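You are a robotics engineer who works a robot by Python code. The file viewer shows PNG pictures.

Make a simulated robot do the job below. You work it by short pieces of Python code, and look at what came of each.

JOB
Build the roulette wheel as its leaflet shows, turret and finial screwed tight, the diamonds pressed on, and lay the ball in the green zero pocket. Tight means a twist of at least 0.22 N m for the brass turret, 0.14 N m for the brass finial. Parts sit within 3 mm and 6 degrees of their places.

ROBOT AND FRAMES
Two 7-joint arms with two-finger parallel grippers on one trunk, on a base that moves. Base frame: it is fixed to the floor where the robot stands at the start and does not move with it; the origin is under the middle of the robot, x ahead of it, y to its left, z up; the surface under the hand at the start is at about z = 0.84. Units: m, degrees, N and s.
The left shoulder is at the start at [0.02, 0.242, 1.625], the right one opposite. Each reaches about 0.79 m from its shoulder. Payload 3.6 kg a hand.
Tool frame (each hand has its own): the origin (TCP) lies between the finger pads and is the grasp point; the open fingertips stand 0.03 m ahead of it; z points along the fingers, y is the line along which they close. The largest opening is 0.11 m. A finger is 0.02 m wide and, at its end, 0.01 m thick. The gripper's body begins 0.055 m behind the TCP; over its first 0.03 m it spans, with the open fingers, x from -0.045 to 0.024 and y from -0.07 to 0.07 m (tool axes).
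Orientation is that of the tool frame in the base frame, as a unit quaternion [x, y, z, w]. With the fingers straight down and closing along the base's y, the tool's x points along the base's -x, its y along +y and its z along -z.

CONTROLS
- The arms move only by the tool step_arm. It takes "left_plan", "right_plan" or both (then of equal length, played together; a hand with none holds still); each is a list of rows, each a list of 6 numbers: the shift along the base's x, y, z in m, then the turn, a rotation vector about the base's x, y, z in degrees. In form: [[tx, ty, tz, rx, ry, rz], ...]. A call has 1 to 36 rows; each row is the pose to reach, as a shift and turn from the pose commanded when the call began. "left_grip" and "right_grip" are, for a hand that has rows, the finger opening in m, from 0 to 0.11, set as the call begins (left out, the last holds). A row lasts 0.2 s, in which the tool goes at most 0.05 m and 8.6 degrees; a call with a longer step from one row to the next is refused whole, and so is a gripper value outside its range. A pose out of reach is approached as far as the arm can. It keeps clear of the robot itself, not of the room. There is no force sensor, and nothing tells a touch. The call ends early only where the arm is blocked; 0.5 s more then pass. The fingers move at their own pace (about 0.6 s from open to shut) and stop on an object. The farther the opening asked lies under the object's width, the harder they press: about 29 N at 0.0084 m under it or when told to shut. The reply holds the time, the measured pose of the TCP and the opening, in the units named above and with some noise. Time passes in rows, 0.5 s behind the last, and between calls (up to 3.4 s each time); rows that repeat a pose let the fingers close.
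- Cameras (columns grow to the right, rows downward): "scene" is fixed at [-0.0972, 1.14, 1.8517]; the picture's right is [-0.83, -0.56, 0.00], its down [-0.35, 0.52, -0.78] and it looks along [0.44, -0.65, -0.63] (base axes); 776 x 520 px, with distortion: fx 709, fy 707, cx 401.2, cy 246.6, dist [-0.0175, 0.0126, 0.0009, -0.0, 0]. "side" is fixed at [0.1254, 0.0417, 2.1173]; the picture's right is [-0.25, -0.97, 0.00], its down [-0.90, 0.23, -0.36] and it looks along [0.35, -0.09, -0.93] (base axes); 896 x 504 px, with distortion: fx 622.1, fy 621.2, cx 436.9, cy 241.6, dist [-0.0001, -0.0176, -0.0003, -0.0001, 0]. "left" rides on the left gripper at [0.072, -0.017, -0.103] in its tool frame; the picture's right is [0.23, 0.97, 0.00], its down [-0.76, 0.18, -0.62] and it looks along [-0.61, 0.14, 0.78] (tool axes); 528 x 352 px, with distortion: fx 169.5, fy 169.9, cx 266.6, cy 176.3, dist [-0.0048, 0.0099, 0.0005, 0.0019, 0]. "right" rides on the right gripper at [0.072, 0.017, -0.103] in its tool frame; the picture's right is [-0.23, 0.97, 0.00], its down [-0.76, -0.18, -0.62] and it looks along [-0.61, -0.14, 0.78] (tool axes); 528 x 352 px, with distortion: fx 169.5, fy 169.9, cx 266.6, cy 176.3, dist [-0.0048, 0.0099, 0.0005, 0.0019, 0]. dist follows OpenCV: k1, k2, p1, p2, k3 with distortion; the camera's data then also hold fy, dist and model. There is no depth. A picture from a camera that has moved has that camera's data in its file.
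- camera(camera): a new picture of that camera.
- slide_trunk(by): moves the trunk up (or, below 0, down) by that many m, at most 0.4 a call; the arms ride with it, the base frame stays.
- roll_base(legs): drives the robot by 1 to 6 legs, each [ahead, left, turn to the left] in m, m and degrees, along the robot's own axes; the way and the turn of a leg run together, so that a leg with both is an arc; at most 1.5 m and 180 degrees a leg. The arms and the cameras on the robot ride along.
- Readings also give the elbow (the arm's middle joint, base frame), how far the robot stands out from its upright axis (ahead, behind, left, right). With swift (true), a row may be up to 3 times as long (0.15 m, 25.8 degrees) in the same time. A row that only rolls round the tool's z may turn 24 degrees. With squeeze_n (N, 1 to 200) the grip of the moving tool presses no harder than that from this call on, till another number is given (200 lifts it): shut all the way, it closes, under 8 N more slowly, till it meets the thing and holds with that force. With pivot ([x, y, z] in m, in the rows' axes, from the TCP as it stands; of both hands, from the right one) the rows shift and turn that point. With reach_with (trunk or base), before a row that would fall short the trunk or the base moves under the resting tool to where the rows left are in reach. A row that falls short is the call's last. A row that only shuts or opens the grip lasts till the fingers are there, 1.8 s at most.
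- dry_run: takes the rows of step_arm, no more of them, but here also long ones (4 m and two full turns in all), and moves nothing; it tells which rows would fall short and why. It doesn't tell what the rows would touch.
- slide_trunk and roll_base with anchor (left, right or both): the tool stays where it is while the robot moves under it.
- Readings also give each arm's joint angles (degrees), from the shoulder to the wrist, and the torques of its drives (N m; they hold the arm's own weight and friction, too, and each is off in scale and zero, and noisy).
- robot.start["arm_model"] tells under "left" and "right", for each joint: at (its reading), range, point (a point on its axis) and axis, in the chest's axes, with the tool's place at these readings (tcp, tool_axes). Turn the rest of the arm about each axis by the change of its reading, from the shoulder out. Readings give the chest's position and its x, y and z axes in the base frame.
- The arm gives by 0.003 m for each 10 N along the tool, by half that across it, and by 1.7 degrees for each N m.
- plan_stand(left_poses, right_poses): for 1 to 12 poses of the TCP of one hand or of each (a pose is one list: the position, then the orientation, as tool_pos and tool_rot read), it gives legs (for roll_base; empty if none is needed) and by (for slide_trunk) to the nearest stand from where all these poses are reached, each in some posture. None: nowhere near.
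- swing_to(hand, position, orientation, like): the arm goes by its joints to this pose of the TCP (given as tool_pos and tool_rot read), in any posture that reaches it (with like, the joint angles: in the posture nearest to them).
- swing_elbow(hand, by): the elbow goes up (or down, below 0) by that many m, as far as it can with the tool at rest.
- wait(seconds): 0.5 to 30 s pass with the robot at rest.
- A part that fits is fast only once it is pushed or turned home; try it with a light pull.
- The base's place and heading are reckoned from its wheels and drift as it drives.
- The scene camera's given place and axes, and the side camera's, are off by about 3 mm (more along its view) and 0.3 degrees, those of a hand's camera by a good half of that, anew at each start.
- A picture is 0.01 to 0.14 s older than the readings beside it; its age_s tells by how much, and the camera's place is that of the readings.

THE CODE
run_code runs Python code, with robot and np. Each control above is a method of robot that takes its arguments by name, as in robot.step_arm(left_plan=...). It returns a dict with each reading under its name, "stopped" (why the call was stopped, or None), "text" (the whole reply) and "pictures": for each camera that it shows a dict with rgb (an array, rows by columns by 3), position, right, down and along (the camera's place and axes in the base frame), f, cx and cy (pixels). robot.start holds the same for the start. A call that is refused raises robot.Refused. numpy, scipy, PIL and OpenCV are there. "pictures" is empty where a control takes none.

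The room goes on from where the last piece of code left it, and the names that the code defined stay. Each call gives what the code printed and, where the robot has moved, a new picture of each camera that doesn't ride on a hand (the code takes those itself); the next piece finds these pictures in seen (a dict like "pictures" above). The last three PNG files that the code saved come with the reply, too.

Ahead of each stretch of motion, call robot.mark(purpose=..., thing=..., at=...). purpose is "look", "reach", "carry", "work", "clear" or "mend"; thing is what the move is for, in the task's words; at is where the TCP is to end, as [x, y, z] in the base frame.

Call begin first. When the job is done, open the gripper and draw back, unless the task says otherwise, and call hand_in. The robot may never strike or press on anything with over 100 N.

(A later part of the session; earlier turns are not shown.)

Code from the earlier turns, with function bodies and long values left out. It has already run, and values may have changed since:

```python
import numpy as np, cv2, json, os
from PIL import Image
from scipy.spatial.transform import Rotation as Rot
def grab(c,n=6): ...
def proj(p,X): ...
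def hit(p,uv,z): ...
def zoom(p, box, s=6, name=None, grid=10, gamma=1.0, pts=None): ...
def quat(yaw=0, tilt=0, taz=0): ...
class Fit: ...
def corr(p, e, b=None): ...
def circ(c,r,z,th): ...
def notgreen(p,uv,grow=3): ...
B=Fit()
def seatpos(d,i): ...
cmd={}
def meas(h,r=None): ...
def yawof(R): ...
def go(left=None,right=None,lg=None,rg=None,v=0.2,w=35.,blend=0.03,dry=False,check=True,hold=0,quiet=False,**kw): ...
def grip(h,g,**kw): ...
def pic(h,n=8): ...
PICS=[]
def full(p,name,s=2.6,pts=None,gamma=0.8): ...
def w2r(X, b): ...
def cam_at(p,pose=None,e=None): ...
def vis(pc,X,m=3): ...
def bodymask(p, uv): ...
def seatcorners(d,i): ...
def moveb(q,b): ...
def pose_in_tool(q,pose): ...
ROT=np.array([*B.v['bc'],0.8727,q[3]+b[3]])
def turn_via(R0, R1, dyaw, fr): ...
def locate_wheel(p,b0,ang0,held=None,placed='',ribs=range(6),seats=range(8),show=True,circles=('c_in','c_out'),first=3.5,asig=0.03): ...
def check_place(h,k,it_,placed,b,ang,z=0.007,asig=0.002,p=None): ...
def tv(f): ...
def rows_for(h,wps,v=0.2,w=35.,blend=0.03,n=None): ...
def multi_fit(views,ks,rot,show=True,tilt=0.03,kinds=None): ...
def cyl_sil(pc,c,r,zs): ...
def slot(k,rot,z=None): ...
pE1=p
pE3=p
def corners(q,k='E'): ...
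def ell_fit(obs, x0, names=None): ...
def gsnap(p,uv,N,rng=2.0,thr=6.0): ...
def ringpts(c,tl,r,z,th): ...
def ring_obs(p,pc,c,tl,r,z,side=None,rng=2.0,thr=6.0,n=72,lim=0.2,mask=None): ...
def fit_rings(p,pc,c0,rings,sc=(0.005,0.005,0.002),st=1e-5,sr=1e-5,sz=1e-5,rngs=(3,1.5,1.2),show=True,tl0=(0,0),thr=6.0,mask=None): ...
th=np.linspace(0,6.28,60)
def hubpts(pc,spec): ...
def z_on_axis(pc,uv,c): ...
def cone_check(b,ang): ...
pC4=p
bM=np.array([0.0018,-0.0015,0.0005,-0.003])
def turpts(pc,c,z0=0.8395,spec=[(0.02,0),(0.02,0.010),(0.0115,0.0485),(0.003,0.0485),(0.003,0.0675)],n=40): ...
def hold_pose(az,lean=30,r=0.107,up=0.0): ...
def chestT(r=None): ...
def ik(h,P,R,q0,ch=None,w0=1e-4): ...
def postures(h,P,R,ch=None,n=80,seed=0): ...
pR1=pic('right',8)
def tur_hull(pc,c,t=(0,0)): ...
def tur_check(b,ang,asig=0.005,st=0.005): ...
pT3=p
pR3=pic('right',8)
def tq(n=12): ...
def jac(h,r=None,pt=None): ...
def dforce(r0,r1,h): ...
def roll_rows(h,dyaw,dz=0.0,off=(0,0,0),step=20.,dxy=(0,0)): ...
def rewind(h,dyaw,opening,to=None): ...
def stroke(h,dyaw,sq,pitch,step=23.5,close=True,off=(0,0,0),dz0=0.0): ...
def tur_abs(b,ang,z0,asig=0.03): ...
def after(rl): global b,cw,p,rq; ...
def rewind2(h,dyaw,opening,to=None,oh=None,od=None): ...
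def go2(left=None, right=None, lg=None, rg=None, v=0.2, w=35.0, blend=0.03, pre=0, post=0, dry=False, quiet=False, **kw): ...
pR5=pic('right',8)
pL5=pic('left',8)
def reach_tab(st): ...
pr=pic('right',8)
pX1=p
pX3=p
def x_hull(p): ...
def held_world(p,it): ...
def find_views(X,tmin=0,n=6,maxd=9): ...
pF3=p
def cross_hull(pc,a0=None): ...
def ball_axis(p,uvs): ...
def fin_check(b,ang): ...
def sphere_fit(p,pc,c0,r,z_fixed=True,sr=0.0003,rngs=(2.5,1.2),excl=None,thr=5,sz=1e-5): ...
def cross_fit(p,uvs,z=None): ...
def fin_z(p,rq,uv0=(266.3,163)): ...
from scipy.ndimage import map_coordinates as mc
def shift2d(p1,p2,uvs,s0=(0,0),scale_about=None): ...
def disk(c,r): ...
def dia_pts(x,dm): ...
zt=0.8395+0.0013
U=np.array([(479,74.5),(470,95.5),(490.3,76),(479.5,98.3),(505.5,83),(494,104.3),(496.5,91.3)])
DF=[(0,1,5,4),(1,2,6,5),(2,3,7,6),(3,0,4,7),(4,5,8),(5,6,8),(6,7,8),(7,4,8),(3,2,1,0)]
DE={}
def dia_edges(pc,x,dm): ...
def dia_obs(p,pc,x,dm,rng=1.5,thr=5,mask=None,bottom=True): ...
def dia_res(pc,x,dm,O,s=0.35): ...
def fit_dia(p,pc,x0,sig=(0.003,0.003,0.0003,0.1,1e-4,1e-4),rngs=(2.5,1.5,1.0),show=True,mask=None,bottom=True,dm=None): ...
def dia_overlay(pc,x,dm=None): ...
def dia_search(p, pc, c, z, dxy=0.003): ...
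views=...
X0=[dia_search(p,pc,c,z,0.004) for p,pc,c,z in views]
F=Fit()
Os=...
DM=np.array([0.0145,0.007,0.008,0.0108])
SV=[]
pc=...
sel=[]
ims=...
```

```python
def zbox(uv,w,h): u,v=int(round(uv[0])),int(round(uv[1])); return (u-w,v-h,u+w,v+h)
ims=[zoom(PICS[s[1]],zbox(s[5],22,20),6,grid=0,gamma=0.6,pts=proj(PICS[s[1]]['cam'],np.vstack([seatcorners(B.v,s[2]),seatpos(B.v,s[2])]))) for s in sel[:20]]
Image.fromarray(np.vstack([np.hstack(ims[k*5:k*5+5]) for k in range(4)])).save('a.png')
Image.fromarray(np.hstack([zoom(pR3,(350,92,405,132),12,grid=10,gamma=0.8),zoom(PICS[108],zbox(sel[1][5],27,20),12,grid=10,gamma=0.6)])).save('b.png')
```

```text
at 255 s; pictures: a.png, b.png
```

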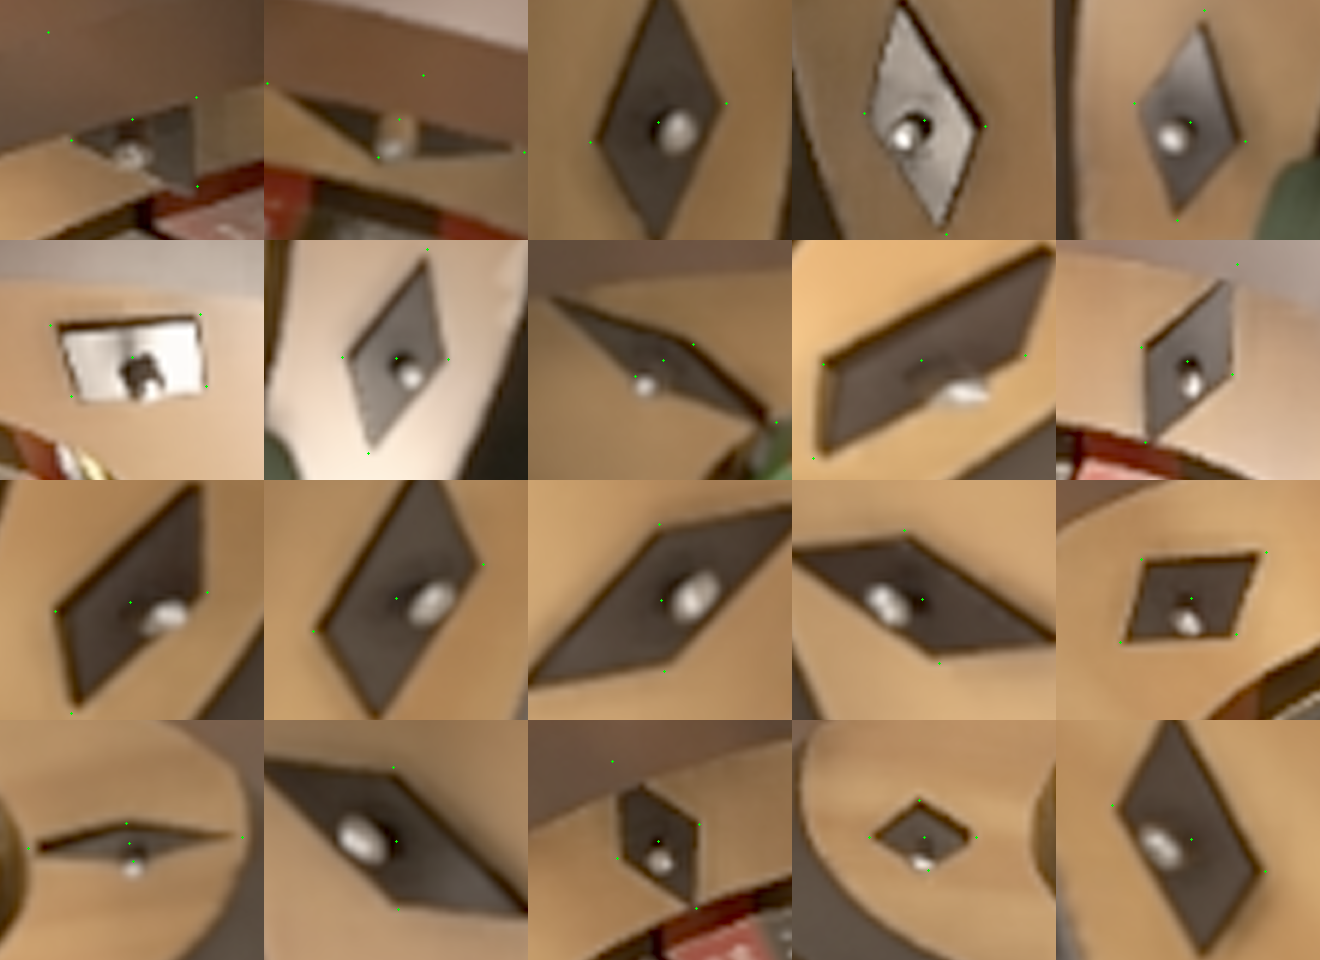

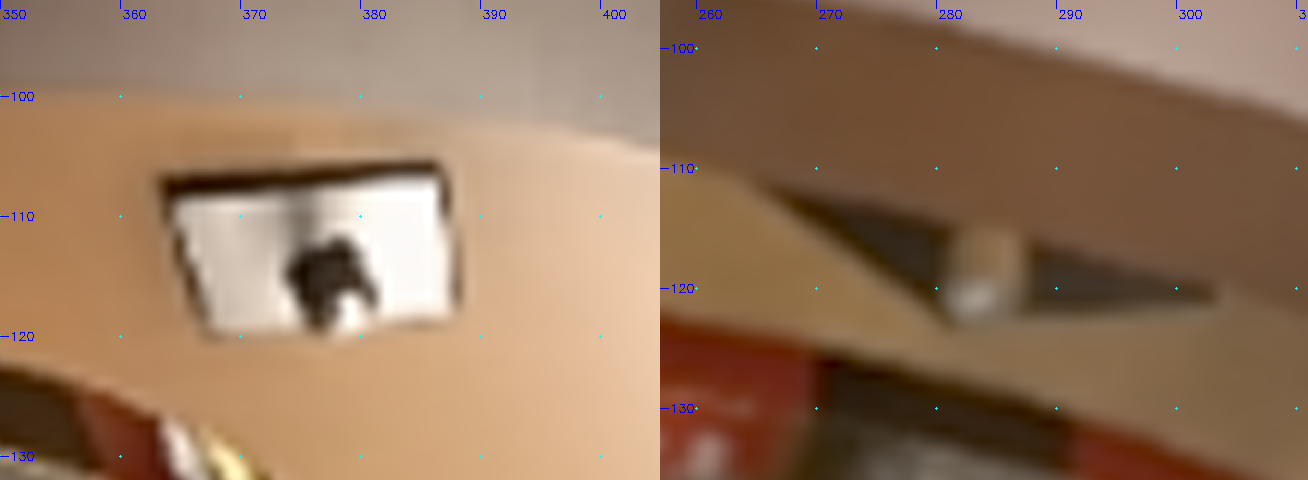

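```python
def seat_pose(i,r,z,al,a0=None,c=None):
    a0=B.v['seat'][2] if a0 is None else a0; c=B.v['bc'] if c is None else c; an=a0+i*np.pi/4
    tv=al*np.array([np.sin(an),-np.cos(an)])   # normal leans inward
    return np.array([c[0]+r*np.cos(an),c[1]+r*np.sin(an),z,an+(0 if i%2==0 else np.pi/2),*tv])
def plate_obs(p,pc,x,dm,rng=1.5,thr=8,mask=None):
    # silhouette of the plate (x: centre of its top, dm: a,b,-thickness)
    V=dia_pts(x,[dm[0],dm[1],-dm[2],0])[:8]; U=proj(pc,V); hl=cv2.convexHull(U.astype(np.float32),returnPoints=False)[:,0]; O=[]
    pg=proj(pc,dia_pts(x,[0,0,0,0.005])[[0,8]]); pr_=0.0028*170/np.linalg.norm(x[:3]-pc['position'])+1.5
    for i,j in zip(hl,np.roll(hl,-1)):
        L=np.linalg.norm(U[i]-U[j])
        if L<5: continue
        t=np.linspace(2/L,1-2/L,int(L/1.5)); X=V[i]+(V[j]-V[i])*t[:,None]; uv=proj(pc,X); T=(U[j]-U[i])/L; N=np.tile([T[1],-T[0]],(len(t),1))
        u2,ok=gsnap(p,uv,N,rng,thr); ok&=vis(pc,X,4)&bodymask(p,u2)
        s=np.clip((uv-pg[0])@(pg[1]-pg[0])/((pg[1]-pg[0])@(pg[1]-pg[0])+1e-9),0,1); ok&=np.linalg.norm(uv-pg[0]-s[:,None]*(pg[1]-pg[0]),axis=1)>pr_
        for d in(-2,0,2): ok&=notgreen(p,u2+d*N)
        if mask is not None: ok&=mask(u2)
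        O+=[(i,j,t[k],*u2[k],*N[k]) for k in np.where(ok)[0]]
    return np.array(O).reshape(-1,7)
def occluded_by_rim(pc,X):
    v=pc['position']-X; t=(0.912-X[2])/v[2]; Q=X+v*t; return np.hypot(*(Q[:2]-ROT[:2]))>0.164
use=[]
for s in SV:
    if s[0]>0.27 or any(occluded_by_rim(PICS[s[1]]['cam'],X) for X in seatcorners(B.v,s[2])): continue
    if all(not(o[2]==s[2] and abs(o[3]-s[3])+abs(o[4]-s[4])<8) for o in use): use.append(s)
print(len(use))
F=Fit(); F.add('s',[0.1419,0.8912,0.1],[0.001,0.002,0.1]); F.add('dm',[0.0152,0.0075,0.0013],[0.001,0.001,0.001]); F.add('a0',[B.v['seat'][2]],0.01)
for n_ in range(len(use)): F.add('o%d'%n_,[0,0],0.4)
for rg in(1.5,1.0):
    Os=[plate_obs(PICS[s[1]],PICS[s[1]]['cam'],seat_pose(s[2],*F.v['s'],F.v['a0'][0]),F.v['dm'],rg) for s in use]
    def res(v):
        R_=[]
        for n_,s in enumerate(use):
            O=Os[n_]
            if len(O): R_.append(dia_res(PICS[s[1]]['cam'],seat_pose(s[2],*v['s'],v['a0'][0]),[v['dm'][0],v['dm'][1],-v['dm'][2],0],O)+(O[:,5:7]@v['o%d'%n_])/0.35)
        return R_
    F.solve(res,nfev=8)
print('r,z,tilt',F.v['s'].round(5),np.degrees(F.v['s'][2]).round(2),F.sd['s'].round(5),'dm',F.v['dm'].round(5),F.sd['dm'].round(5),'a0',np.degrees(F.v['a0']),'rms',F.rms)
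FS=F; useS=use
```

```text
52
r,z,tilt [0.14166 0.89169 0.06024] 3.45 [6.00e-05 1.00e-04 3.03e-03] dm [0.01483 0.00745 0.00181] [4.e-05 2.e-05 5.e-05] a0 [-22.32080158] rms 0.5522425678719121
at 255 s; pictures: none, as the robot has not moved
```

```python
def plate_pts(i,v):
    r,z,at,zb,ab=v['s']; a,b_=v['dm']; an=v['a0'][0]+i*np.pi/4; er=np.array([np.cos(an),np.sin(an),0]); et=np.array([-np.sin(an),np.cos(an),0]); c=np.array([*B.v['bc'],0])+er*r
    A,Bv=(er,et) if i%2==0 else (et,-er); L=np.array([A*a,Bv*b_,-A*a,-Bv*b_]); dr=L@er
    T=c+L; T[:,2]=z+at*dr; Bt=c+L; Bt[:,2]=np.minimum(zb+ab*dr,T[:,2]-1e-5); return np.vstack([T,Bt])
def plate_obs2(p,pc,V,rng=1.5,thr=8,mask=None):
    U=proj(pc,V); hl=cv2.convexHull(U.astype(np.float32),returnPoints=False)[:,0]; O=[]; c=V[:4].mean(0)
    pg=proj(pc,np.array([c,c+[0,0,0.0045]])); pr_=0.0026*170/np.linalg.norm(c-pc['position'])+1.3
    for i,j in zip(hl,np.roll(hl,-1)):
        L=np.linalg.norm(U[i]-U[j])
        if L<5: continue
        t=np.linspace(2/L,1-2/L,int(L/1.2)); X=V[i]+(V[j]-V[i])*t[:,None]; uv=proj(pc,X); T=(U[j]-U[i])/L; N=np.tile([T[1],-T[0]],(len(t),1))
        u2,ok=gsnap(p,uv,N,rng,thr); ok&=vis(pc,X,4)&bodymask(p,u2)
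        s=np.clip((uv-pg[0])@(pg[1]-pg[0])/((pg[1]-pg[0])@(pg[1]-pg[0])+1e-9),0,1); ok&=np.linalg.norm(uv-pg[0]-s[:,None]*(pg[1]-pg[0]),axis=1)>pr_
        for d in(-2,0,2): ok&=notgreen(p,u2+d*N)
        if mask is not None: ok&=mask(u2)
        O+=[(i,j,t[k],*u2[k],*N[k]) for k in np.where(ok)[0]]
    return np.array(O).reshape(-1,7)
def edge_res(pc,V,O,s=0.35):
    if not len(O): return np.zeros(0)
    i=O[:,0].astype(int); j=O[:,1].astype(int); return ((proj(pc,V[i]+(V[j]-V[i])*O[:,2:3])-O[:,3:5])*O[:,5:7]).sum(1)/s
F=Fit(); F.add('s',[0.1417,0.8917,0.03,0.8897,0.1],[0.001,0.002,0.1,0.002,0.1]); F.add('dm',[0.0148,0.00745],[0.001,0.001]); F.add('a0',[B.v['seat'][2]],0.01)
for n_ in range(len(use)): F.add('o%d'%n_,[0,0],0.4)
for rg in(1.5,1.0,1.0):
    Os=[plate_obs2(PICS[s[1]],PICS[s[1]]['cam'],plate_pts(s[2],F.v),rg) for s in use]
    F.solve(lambda v:[edge_res(PICS[s[1]]['cam'],plate_pts(s[2],v),Os[n_])+(Os[n_][:,5:7]@v['o%d'%n_])/0.35 for n_,s in enumerate(use) if len(Os[n_])],nfev=8)
print('r,ztop,tilt top,zfoot,tilt foot',F.v['s'].round(5),np.degrees(F.v['s'][[2,4]]).round(2),F.sd['s'].round(5),'dm',F.v['dm'].round(5),'a0',np.degrees(F.v['a0']),'rms',F.rms)
PL={k:F.v[k].copy() for k in('s','dm','a0')}
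ims=[]
for n_,s in list(enumerate(use))[:20]:
    pc=PICS[s[1]]['cam']; V=plate_pts(s[2],PL); c=V[:4].mean(0)
    pts=np.vstack([proj(pc,V),proj(pc,circ(c,0.002,c[2],np.arange(0,6.28,0.5))),proj(pc,circ(c,0.002,c[2]+0.004,np.arange(0,6.28,0.5)))])+F.v['o%d'%n_]
    ims.append(zoom(PICS[s[1]],zbox(s[5],17,15),8,grid=0,gamma=0.6,pts=pts))
Image.fromarray(np.vstack([np.hstack(ims[k*5:k*5+5]) for k in range(4)])).save('a.png')
```

```text
r,ztop,tilt top,zfoot,tilt foot [0.14191 0.89169 0.00855 0.88994 0.11817] [0.49 6.77] [6.00e-05 9.00e-05 4.16e-03 9.00e-05 4.77e-03] dm [0.0148  0.00743] a0 [-22.33320329] rms 0.4713972217725196
at 255 s; pictures: a.png
```

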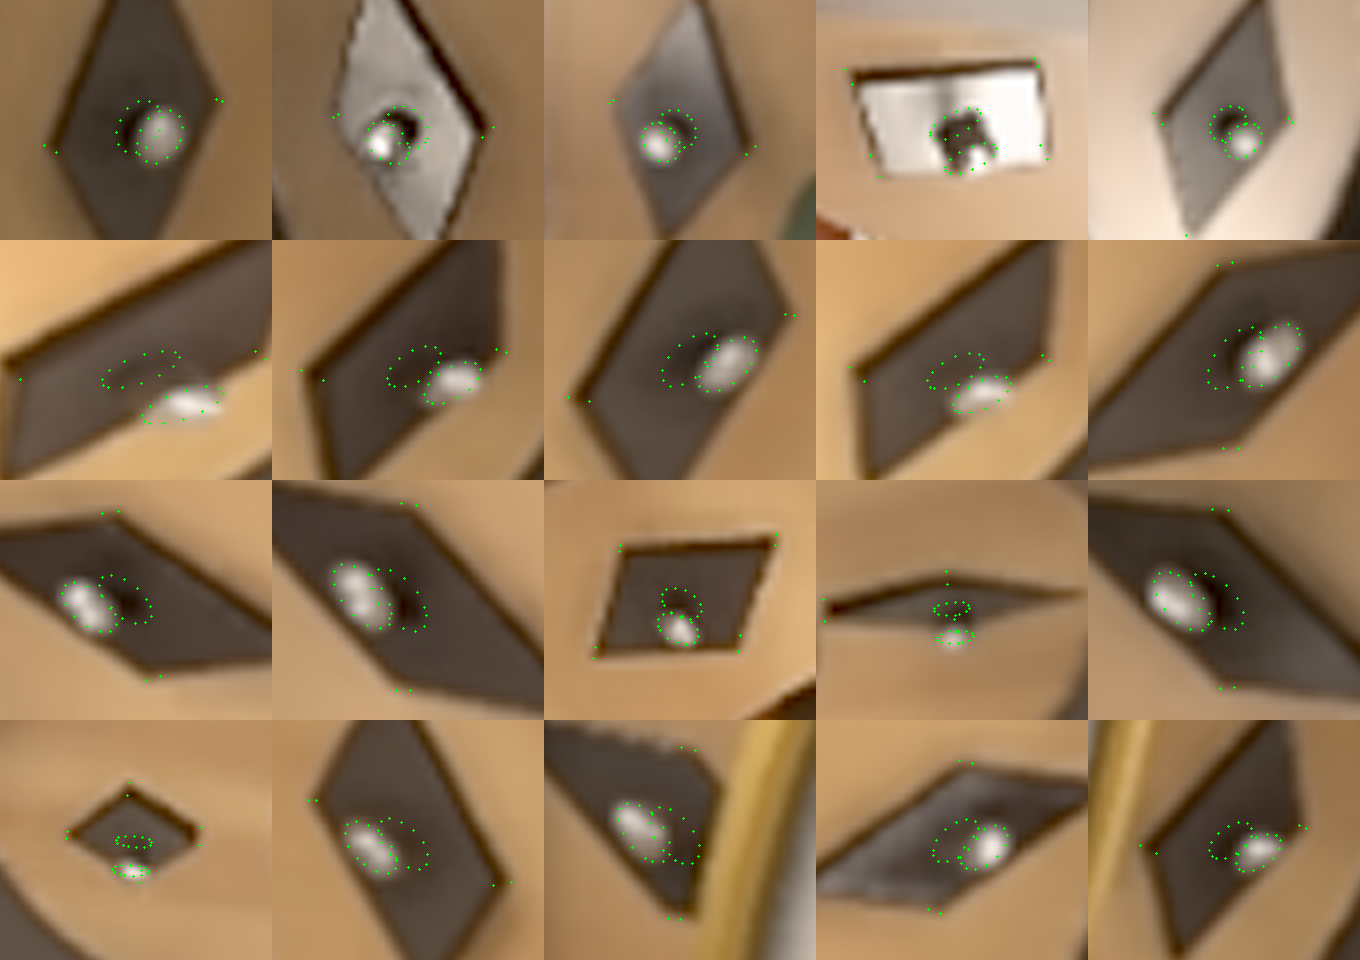

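```python
def radial_profile(p,az,w=3):
    pc=p['cam']; er=np.array([np.cos(np.radians(az)),np.sin(np.radians(az)),0]); rs=np.arange(0.15,0.205,0.0002); V=[]
    for da in np.linspace(-w,w,7):
        e=np.array([np.cos(np.radians(az+da)),np.sin(np.radians(az+da)),0]); X=np.array([*B.v['bc'],0.8917])+rs[:,None]*e; uv=proj(pc,X)
        V.append(np.stack([mc(p['rgbf'][...,c],[uv[:,1],uv[:,0]],order=1) for c in range(3)],-1))
    c=pc['position']-np.array([*B.v['bc'],0.8917]); return rs,np.mean(V,0),(c@er,c[2],np.cross(er,c)[2])
import matplotlib; matplotlib.use('Agg')
```

```text
Traceback (most recent call last):
  File "code170", line 7, in <module>
    import matplotlib; matplotlib.use('Agg')
    ^^^^^^^^^^^^^^^^^
ModuleNotFoundError: No module named 'matplotlib'
at 255 s; pictures: none, as the robot has not moved
```

```python
rowsI=[]; info=[]
for p,az in[(pE1,-55),(pE3,-50),(pC4,10),(pC4,150),(pT3,110),(pF3,40),(pX3,0),(pR1,60),(pR3,-30),(pR5,-20),(pL5,90),(pr,-100),(pR1,-120)]:
    try:
        rs,V,g=radial_profile(p,az)
    except Exception as e: print(e); continue
    gr=np.linalg.norm(np.gradient(V,axis=0),axis=1); from scipy.signal import find_peaks
    pk,_=find_peaks(gr,height=0.5,distance=6); print(az,'cam r %.3f z %.3f t %.3f'%g,'edges r at z=.8917:',rs[pk].round(4).tolist(),'slope dr/dz %.2f'%((0.165-g[0])/g[1]))
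    im=(255*(V/255)**0.55).astype(np.uint8); rowsI.append(np.repeat(np.repeat(im[None],40,0),4,1)); rowsI.append(np.zeros((3,len(rs)*4,3),np.uint8))
I=np.vstack(rowsI).copy()
for r_ in np.arange(0.15,0.205,0.005): x=int((r_-0.15)/0.0002*4); cv2.line(I,(x,0),(x,10),(0,0,255),1); cv2.putText(I,'%.0f'%(r_*1000),(x+2,20),0,0.45,(0,0,255),1)
Image.fromarray(I).save('a.png')
```

```text
-55 cam r 0.080 z 0.138 t 0.047 edges r at z=.8917: [0.1544, 0.1578, 0.1738, 0.1796, 0.183, 0.1946] slope dr/dz 0.62
-50 cam r 0.084 z 0.124 t 0.040 edges r at z=.8917: [0.1508, 0.1544, 0.1578, 0.1754, 0.1772, 0.1784, 0.1844, 0.1968] slope dr/dz 0.65
10 cam r 0.017 z 0.146 t 0.074 edges r at z=.8917: [0.158, 0.1596, 0.1632, 0.165, 0.1664, 0.1686, 0.1708, 0.1722, 0.174, 0.1758, 0.178, 0.1802, 0.1926, 0.1986, 0.2006, 0.2028, 0.2046] slope dr/dz 1.01
150 cam r 0.034 z 0.146 t -0.067 edges r at z=.8917: [0.1578, 0.159, 0.1734, 0.1764, 0.1786, 0.1808, 0.182, 0.1832] slope dr/dz 0.89
110 cam r 0.006 z 0.178 t 0.076 edges r at z=.8917: [0.1538, 0.1582, 0.176, 0.1882, 0.1894, 0.1914, 0.2008] slope dr/dz 0.90
40 cam r 0.041 z 0.232 t 0.062 edges r at z=.8917: [0.1516, 0.1578, 0.1648, 0.1684, 0.1722, 0.1762, 0.1804, 0.1844, 0.189] slope dr/dz 0.53
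0 cam r 0.013 z 0.229 t -0.072 edges r at z=.8917: [0.156, 0.1578, 0.1736, 0.1814, 0.1826, 0.184, 0.1918, 0.194, 0.1962] slope dr/dz 0.66
60 cam r -0.261 z 0.162 t 0.014 edges r at z=.8917: [0.1574, 0.1588, 0.195] slope dr/dz 2.62
-30 cam r -0.016 z 0.079 t -0.227 edges r at z=.8917: [0.1572, 0.1904] slope dr/dz 2.28
'cam'
'cam'
-100 cam r 0.242 z 0.147 t 0.019 edges r at z=.8917: [0.1508, 0.1536, 0.1654, 0.1712, 0.173, 0.1796, 0.1848, 0.186] slope dr/dz -0.53
-120 cam r 0.261 z 0.162 t -0.014 edges r at z=.8917: [0.1522, 0.1638, 0.1698, 0.1942, 0.1954, 0.198, 0.1992] slope dr/dz -0.59
at 255 s; pictures: a.png
```

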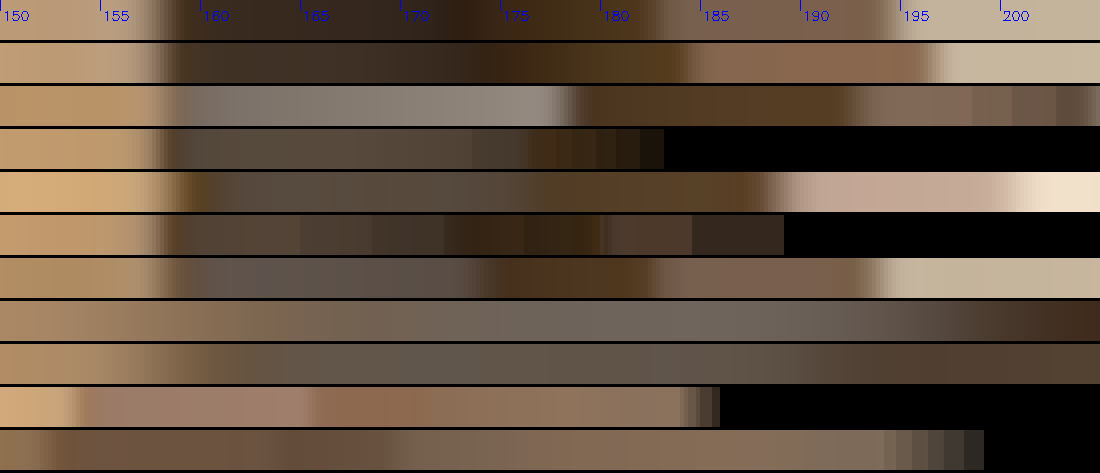

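```python
ZSEAT=0.8917; PL['s'][2]=0.0
ps=grab('side',10); pcs=corr(ps,B.v['side'])
DP={'d1':B.v['d1'],'d2':B.v['d2'],'d3':B.v['d3'],'d4':B.v['d4'],'d5':B.v['d5'],'d6':B.v['d6'],'d7':B.v['d7'],'d8':np.array([0.545,-0.56,0.843])}
DW={}; ims=[]
src={'d1':(pC4,pC4['cam']),'d2':(pF3,pF3['cam']),'d3':(pT3,pT3['cam']),'d4':(pT3,pT3['cam']),'d5':(pX1,moveb(cam_at(pX1),np.array([0.0026,-0.0039,-0.0013,0.0046]))),'d6':(PICS[30],PICS[30].get('cam',moveb(cam_at(PICS[30]),bM))),'d7':(ps,pcs),'d8':(ps,pcs),'d1s':(ps,pcs)}
for k,(p,pc) in src.items():
    x=dia_search(p,pc,DP[k[:2]],0.8395,0.005); print(k,end=' '); x,O=fit_dia(p,pc,x,rngs=(1.5,1.0)); DW[k]=x
    uv=proj(pc,x[None,:3]+[0,0,0.005])[0]; ims.append(zoom(p,zbox(uv,24,20),7,grid=0,gamma=0.8,pts=dia_overlay(pc,x)[::2]))
ims.append(ims[0]*0); Image.fromarray(np.vstack([np.hstack(ims[:4]),np.hstack(ims[4:8]),np.hstack(ims[8:10]+[ims[9]]*2)])).save('a.png')
```

```text
d1 dia [ 0.9223 -0.0535  0.8393] ang -7.2 tilt [-0. -0.] sd [0.8  0.48 0.29] [2.4 0.  0. ] rms 0.73 18
d2 dia [0.7694 0.1873 0.8397] ang 164.5 tilt [-0. -0.] sd [0.28 0.06 0.29] [0.3 0.  0. ] rms 0.79 68
d3 dia [0.5554 0.5136 0.8395] ang -4.0 tilt [ 0. -0.] sd [0.21 0.62 0.29] [1.6 0.  0. ] rms 0.78 36
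d4 dia [0.4853 0.4362 0.8396] ang 99.4 tilt [ 0. -0.] sd [0.1  0.53 0.29] [0.9 0.  0. ] rms 0.67 45
d5 dia [ 0.4504 -0.274   0.8398] ang 121.7 tilt [-0. -0.] sd [0.28 0.12 0.26] [0.2 0.  0. ] rms 1.10 126
d6 dia [ 0.4936 -0.3646  0.8393] ang 35.0 tilt [0. 0.] sd [0.11 0.52 0.29] [0.4 0.  0. ] rms 0.82 78
d7 dia [ 0.5111 -0.4821  0.8395] ang 64.0 tilt [-0. -0.] sd [0.22 0.32 0.3 ] [1.6 0.  0. ] rms 0.92 37
d8 dia [ 0.5477 -0.555   0.8395] ang 50.9 tilt [-0. -0.] sd [0.29 0.32 0.3 ] [1.9 0.  0. ] rms 1.05 33
d1s dia [ 0.9257 -0.0537  0.8395] ang 168.9 tilt [-0.  0.] sd [0.5  0.31 0.3 ] [2.4 0.  0. ] rms 1.11 19
at 255 s; pictures: a.png
```

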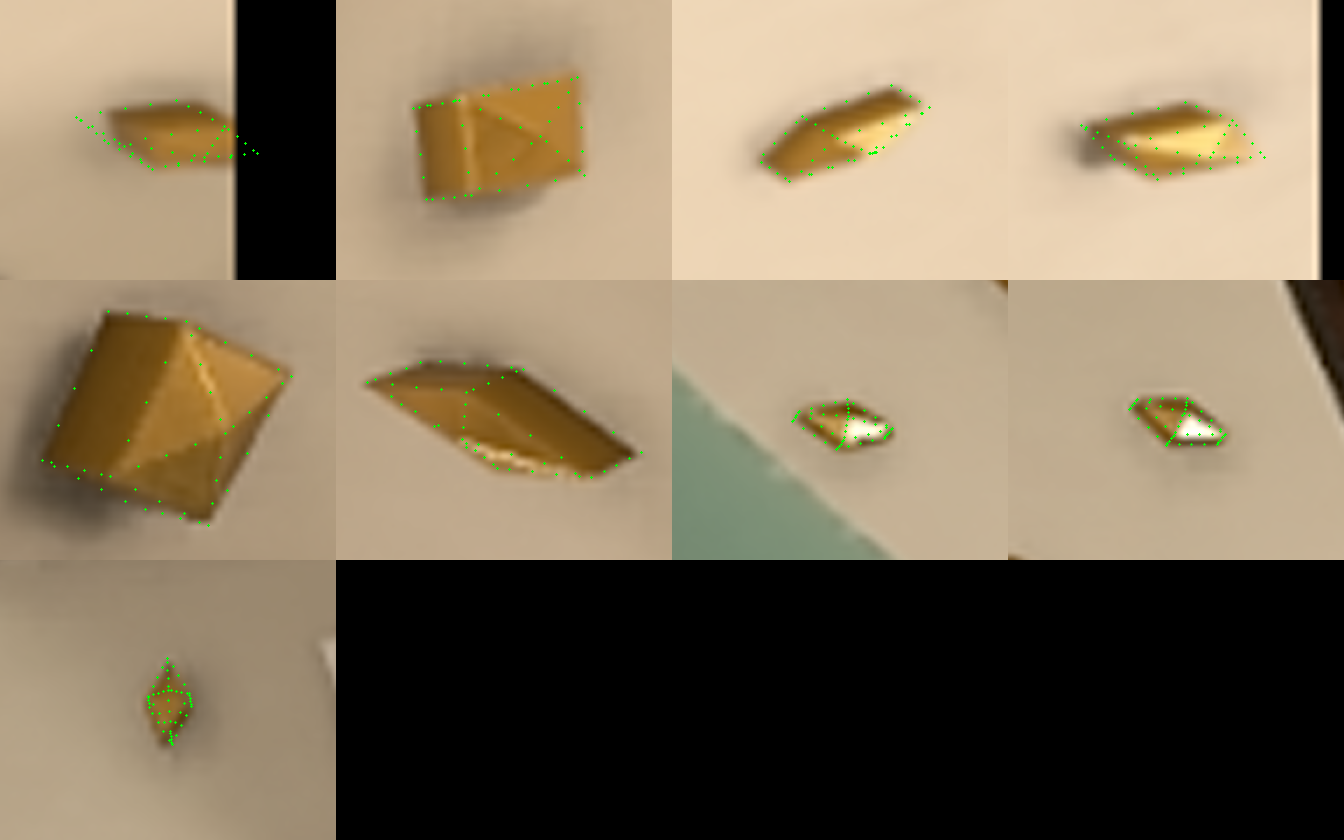

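```python
DW['d1']=np.array([0.925,-0.0536,0.8395,np.radians(168.5),0,0]); DW['d5'][:2]=[0.4475,-0.2722]; DW['d6'][:2]=[0.495,-0.3642]
SA=np.degrees(np.arctan2(DM[1],DM[0])); GZ=0.0036; GX=0.003
def dia_grasp(x,yaw_ref,sg,gx=GX,gz=GZ):
    y=np.degrees(x[3])+sg*SA; y+=180*round((yaw_ref-y)/180); R=quat(y)
    return np.array(x[:3])-R.apply([gx,0,0.03+gz]),R
BC={'left':np.array([0.0038,-0.0016,0.0,0.002]),'right':np.array([0.0032,-0.0030,0.0,0.002])}
BT={'right':np.array([0.0,-0.0020,-0.0003,0.0])}   # at the right end of the table, from the finial
x8=DW['d8'].copy(); x8[:3]=w2r(x8[:3],BT['right']); gR,RR_=dia_grasp(x8,77,1)
x4=DW['d4'].copy(); x4[:3]=w2r(x4[:3],BC['left']); gL,RL_=dia_grasp(x4,-55,1); print(gR,yawof(RR_),gL,yawof(RL_))
Pr,Rr=cmd['right']; Pl,Rl=cmd['left']
robot.mark(purpose='clear',thing='brass finial',at=(Pr+[0,0,0.04]).tolist())
go2(right=[(Pr+[0,0,0.04],Rr)],left=[(Pl+[0,0,0.012],Rl),(Pl+[-0.008,0.018,0.05],Rl)],rg=0.034,pre=1,v=0.12,blend=0.008)
p=pic('right',8); pF13=p; pl=pic('left',8)
bR,rq=locate_wheel(p,BC['right'],np.radians(-177.3),held=cross_hull(moveb(cam_at(p),BC['right'])),placed='ABCDEF',asig=0.02)
full(p,'a.png'); full(pl,'b.png')
```

```text
[ 0.54834486 -0.5501151   0.8733987 ] 76.6288939674648 [0.48392491 0.43544763 0.87315752] -54.78482157350869
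left pos [0.471  0.2043 0.9619] yaw -64.8 err mm [-0.   0.2 -2. ] deg [-0.29 -0.16  0.23] w 0.0 
   q [26.4, 81.4, -57.7, 133.4, 79.4, -48.8, -2.1] elbow [0.2545, 0.494, 1.2366] 
   tq [5.12, 7.45, 4.97, 2.22, 0.13, 0.47, 0.1]
right pos [0.5261 0.0837 1.0475] yaw 58.9 err mm [-0.9 -0.9 -0.6] deg [-0.06  0.1  -0.08] w 0.0342 
   q [86.1, -11.5, -92.2, 80.7, 116.8, -107.2, 67.4] elbow [0.5082, -0.2074, 1.2517] 
   tq [13.36, -2.85, 5.87, 0.32, 0.11, -0.03, -0.07]
t 256.3 stopped None ["left joints allow a turn about the tool's z of: [170.0, -170.0]", "right joints allow a turn about the tool's z of: [130.0, -260.0]"] chest [0.1928, -0.0524, 1.2948]
b mm [ 2.61 -3.02  1.4   1.21] sd [0.47 0.44 0.14 1.51] tilt [-0.18  0.16] rotor -176.95+-0.18 rc [ 0.14 -0.13  0.17] rms 0.56 [80, 65, 35] rib 0
    A off mm [ 0.09 -0.51 -0.08] deg 0.07 11
    B off mm [0.07 0.17 0.05] deg -0.22 48
    C off mm [0.01 0.02 0.01] deg 0.03 6
    D off mm [0.39 0.49 0.12] deg -0.20 33
    E off mm [0.08 0.15 0.18] deg -0.39 47
    F off mm [-0.08 -0.82 -0.11] deg -0.11 45
at 256 s; pictures: scene, side, a.png, b.png
```

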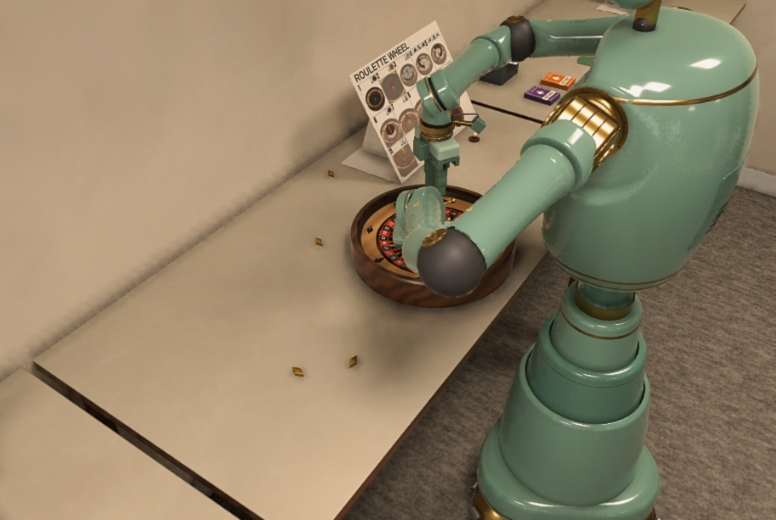

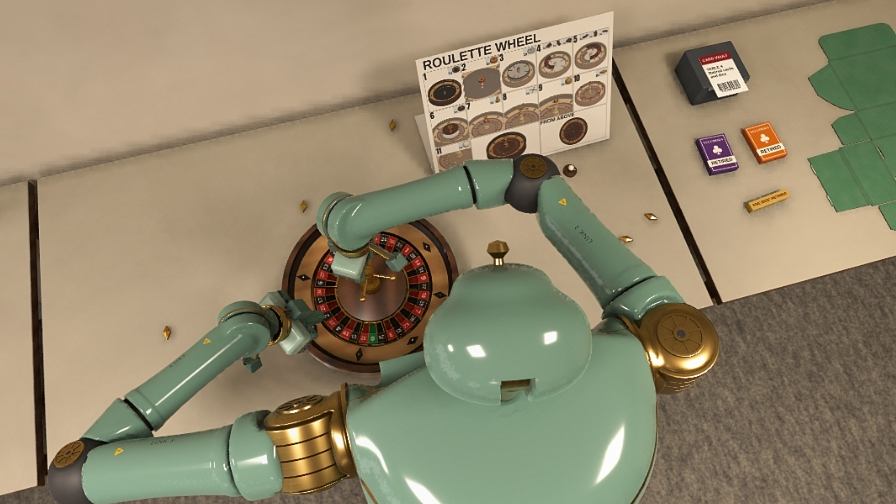

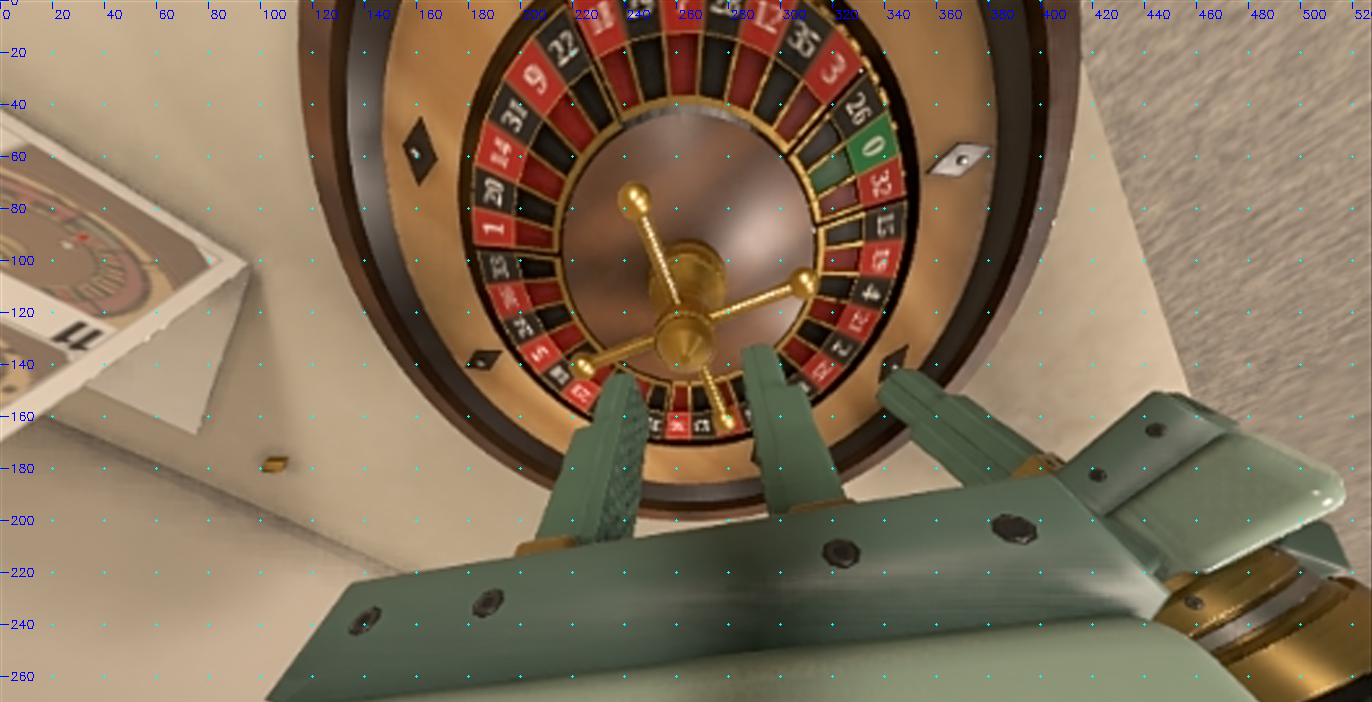

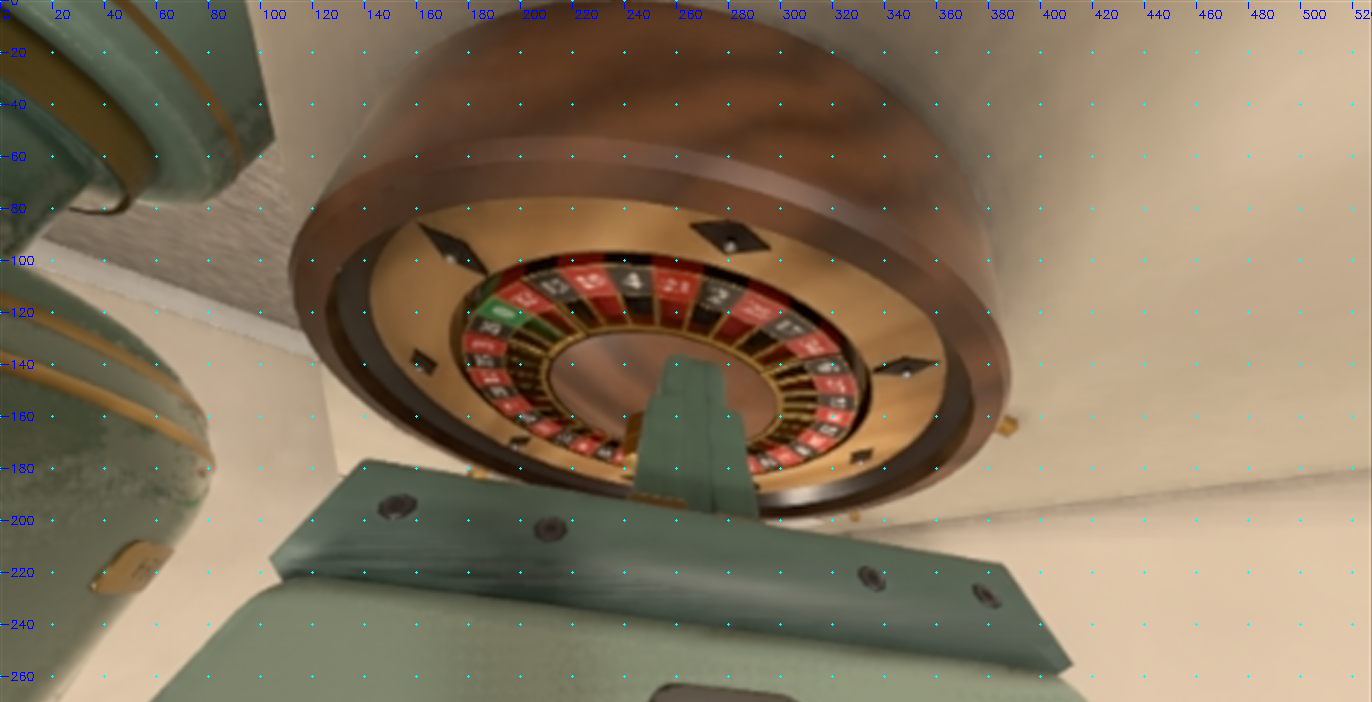

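```python
ROT[3]=np.radians(-176.95); XA=np.radians(66.5)
Pr,Rr=cmd['right']; Pl,Rl=cmd['left']; HV=0.018
robot.mark(purpose='reach',thing='diamond',at=gR.tolist())
Wr=[(np.array([0.535,-0.12,1.04]),quat(64)),(np.array([0.547,-0.49,0.96]),quat(75)),(gR+[0,0,HV+0.025],RR_),(gR+[0,0,HV],RR_)]
Wl=[(np.array([0.478,0.31,0.975]),turn_via(Rl,RL_,10,0.6)),(gL+[0,-0.01,HV+0.035],RL_),(gL+[0,0,HV],RL_)]
go(left=Wl,right=Wr,lg=0.024,rg=0.024,v=0.25,w=40,blend=0.02)
def dia_hover(h,x0,nm='a.png'):
    p=pic(h,8); pc=cam_at(p); x=np.array(x0,float).copy(); x[2]=x0[2]-(p['tool'][0][2]-p['cmd'][0][2])
    xs=dia_search(p,pc,x[:2],x[2],0.003) ; da=(xs[3]-x[3]+np.pi/2)%np.pi-np.pi/2
    x[:2]=xs[:2]
    if abs(da)<0.25: x[3]+=da*0.5
    x,O=fit_dia(p,pc,x,sig=(0.003,0.003,0.0007,0.1,1e-4,1e-4),rngs=(2,1.3,1.0))
    uv=proj(pc,x[None,:3]+[0,0,0.005])[0]; im=zoom(p,zbox(uv,32,28),10,grid=10,gamma=0.8,pts=dia_overlay(pc,x)[::2]); return p,x,im
pD,xR,i1=dia_hover('right',x8); pDl,xL,i2=dia_hover('left',x4)
print((xR-x8)[:3]*1000,np.degrees(xR-x8)[3],(xL-x4)[:3]*1000,np.degrees(xL-x4)[3])
Image.fromarray(np.hstack([i1,i2])).save('a.png')
```

```text
left pos [0.4843 0.4363 0.8907] yaw -55.0 err mm [ 0.4  0.9 -0.5] deg [-0.26 -0.25 -0.24] w 0.024 
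   q [26.0, 83.2, -57.2, 101.9, 93.0, -67.0, -15.8] elbow [0.2511, 0.4971, 1.2448] 
   tq [5.51, 11.55, 5.86, 0.5, -0.05, 0.08, 0.15]
right pos [ 0.5475 -0.5509  0.8913] yaw 76.9 err mm [-0.8 -0.8 -0.1] deg [0.11 0.23 0.3 ] w 0.024 
   q [54.5, 74.8, -81.0, 87.9, 100.2, -71.5, -42.4] elbow [0.3014, -0.5885, 1.2265] 
   tq [9.73, 6.31, 5.13, -0.1, 0.09, -0.08, 0.02]
t 260.6 stopped None ["left joints allow a turn about the tool's z of: [150.0, -180.0]", "right joints allow a turn about the tool's z of: [210.0, -130.0]"] chest [0.1941, -0.0532, 1.2935]
dia [ 0.5472 -0.5519  0.8403] ang 52.0 tilt [ 0. -0.] sd [0.17 0.28 0.61] [0.4 0.  0. ] rms 0.85 73
dia [0.4794 0.4387 0.8402] ang 97.3 tilt [ 0. -0.] sd [0.22 0.19 0.63] [0.5 0.  0. ] rms 0.97 72
[-0.44675947  1.08753695  0.49474626] 1.1157499055110338 [-2.79016002  0.758789    0.64077881] -2.122299912863151
at 261 s; pictures: scene, side, a.png
```

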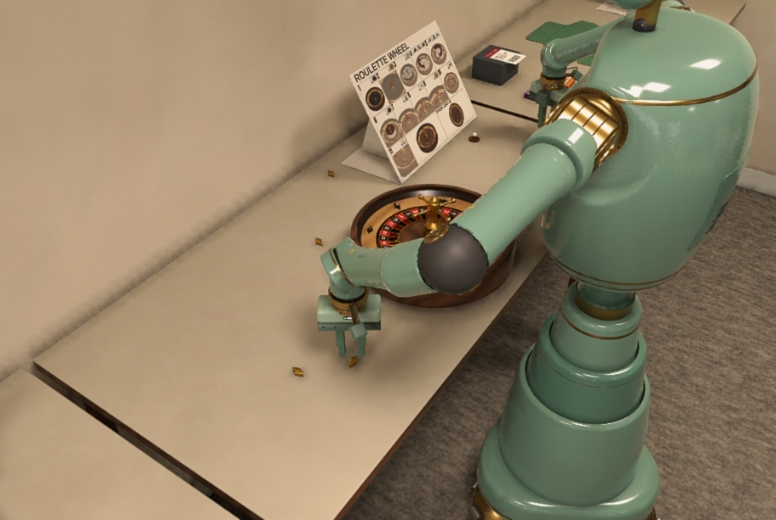

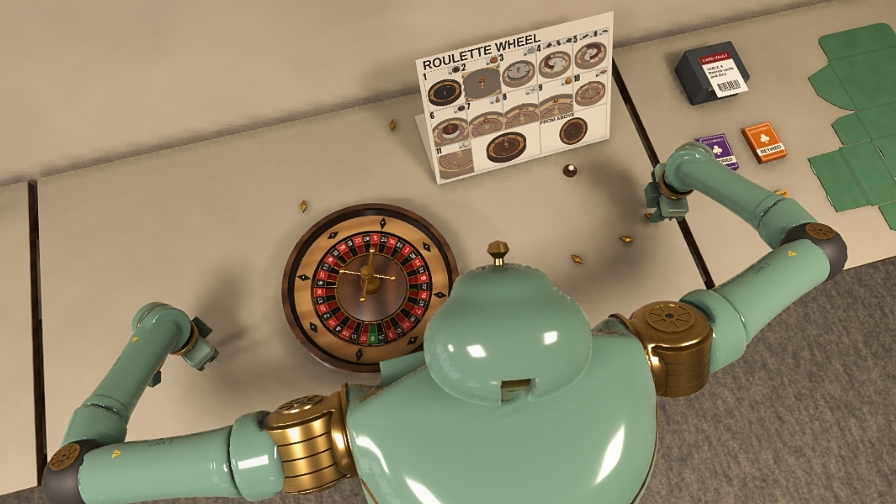

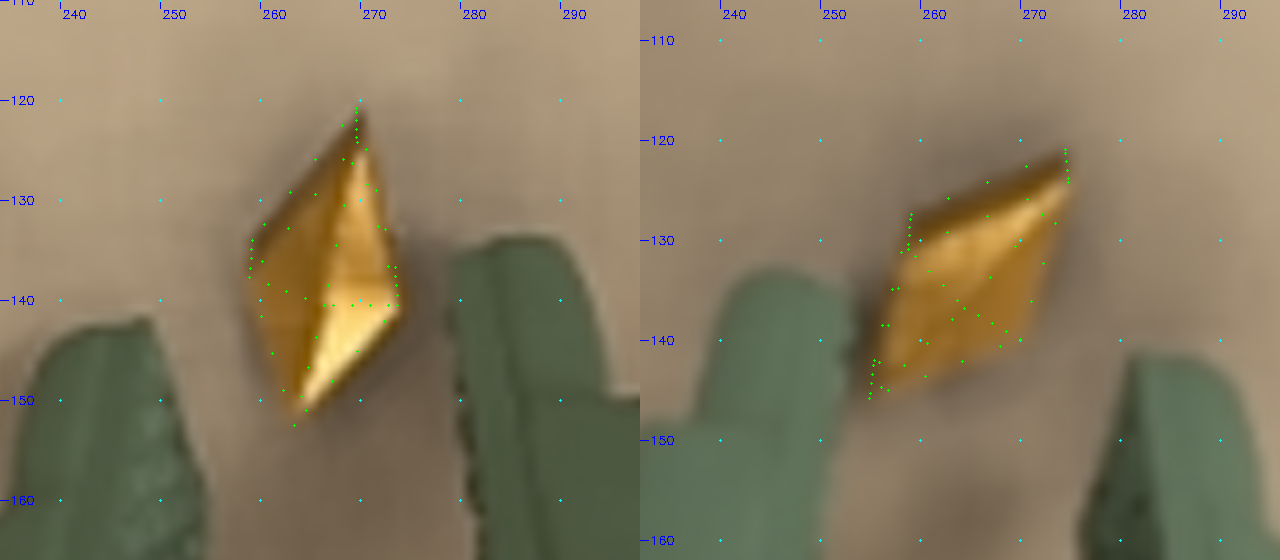

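```python
pD=pic('right',24); pDl=pic('left',24)
Image.fromarray(np.hstack([zoom(pD,(250,115,284,157),20,grid=5,gamma=1.0),zoom(pDl,(248,115,282,157),20,grid=5,gamma=1.0)])).save('a.png')
print(proj(cam_at(pD),dia_pts(xR,DM)).round(1)); print(proj(cam_at(pDl),dia_pts(xL,DM)).round(1))
```

```text
[[263.5 148.4]
 [273.5 136.7]
 [269.6 120.8]
 [259.2 134. ]
 [263.4 152.5]
 [273.7 140.5]
 [269.7 124.2]
 [258.9 137.7]
 [266.4 140.5]]
[[274.5 120.9]
 [259.1 127.4]
 [255.4 142. ]
 [269.8 136.2]
 [274.8 124.2]
 [258.8 130.9]
 [254.9 145.8]
 [270.  139.9]
 [264.4 136.8]]
at 261 s; pictures: a.png
```

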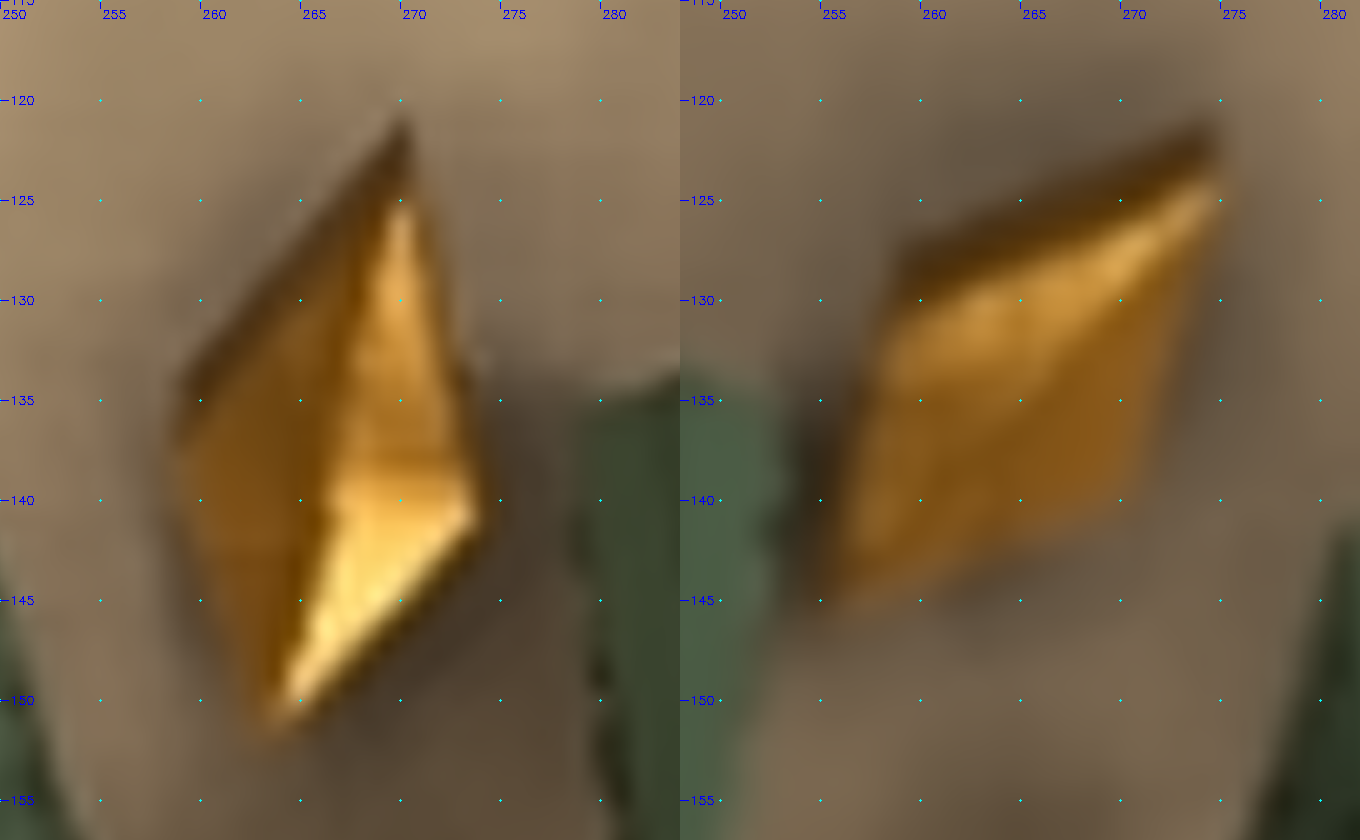

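```python
for e in[(5,8),(7,8)]: pass
_de=dia_edges
def dia_edges(pc,x,dm): return [e for e in _de(pc,x,dm) if not(e[0] in((5,8),(7,8)) and e[1]==2)]
def dia_pick(h,x,yaw_ref,sg,gx=GX,lg=None):
    g,R=dia_grasp(x,yaw_ref,sg,gx)
    go(**{h:[(g,R)]},v=0.04,quiet=True,**({h[0]+'g':lg} if lg else {})); e0=meas(h)[0]-cmd[h][0]
    r=grip(h,0.0,squeeze_n=200)
    p=pic(h,12); x1=np.array(x,float); x1[:2]=(g+R.apply([gx,0,0]))[:2]
    x2,O=fit_dia(p,cam_at(p),x1,sig=(0.002,0.002,0.0007,0.03,0.01,0.01),rngs=(2,1.3,1.0))
    it=pose_in_tool(x2,p['cmd']); print('in tool',(it[0]*1000).round(2),'turn vs flush %.1f'%((np.degrees(x2[3])+sg*SA-yawof(R)+90)%180-90),'by table z %.2f'%((p['tool'][0][2]-0.8395)*1000))
    uv=proj(cam_at(p),x2[None,:3]+[0,0,0.005])[0]
    return p,it,zoom(p,zbox(uv,32,28),10,grid=10,gamma=0.8,pts=dia_overlay(cam_at(p),x2)[::2])
xR,O=fit_dia(pD,cam_at(pD),np.r_[xR[:2],0.8399,xR[3]],sig=(0.003,0.003,0.0005,0.1,1e-4,1e-4),rngs=(1.3,1.0))
pG,itD,im=dia_pick('right',xR,77,1)
Image.fromarray(im).save('a.png')
```

```text
dia [ 0.5473 -0.5518  0.8402] ang 52.0 tilt [ 0. -0.] sd [0.15 0.23 0.46] [0.4 0.  0. ] rms 0.76 68
right pos [ 0.5482 -0.5492  0.8741] yaw 78.0 err mm [ 0.3 -0.3  0.3] deg [0.11 0.23 0.25] w 0.0125 
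   q [52.9, 72.9, -81.3, 85.7, 98.9, -69.2, -44.3] elbow [0.306, -0.5849, 1.2183] 
   tq [9.72, 6.48, 4.72, 0.16, 0.07, 0.04, -0.03]
t 262.3 stopped None ["right joints allow a turn about the tool's z of: [210.0, -120.0]"] chest [0.1941, -0.0533, 1.2935]
dia [ 0.5464 -0.5532  0.8401] ang 52.9 tilt [1.  0.6] sd [0.24 0.3  0.63] [0.5 0.5 0.6] rms 0.99 52
in tool [ 4.57  0.56 33.65] turn vs flush 0.9 by table z 34.60
at 262 s; pictures: scene, side, a.png
```

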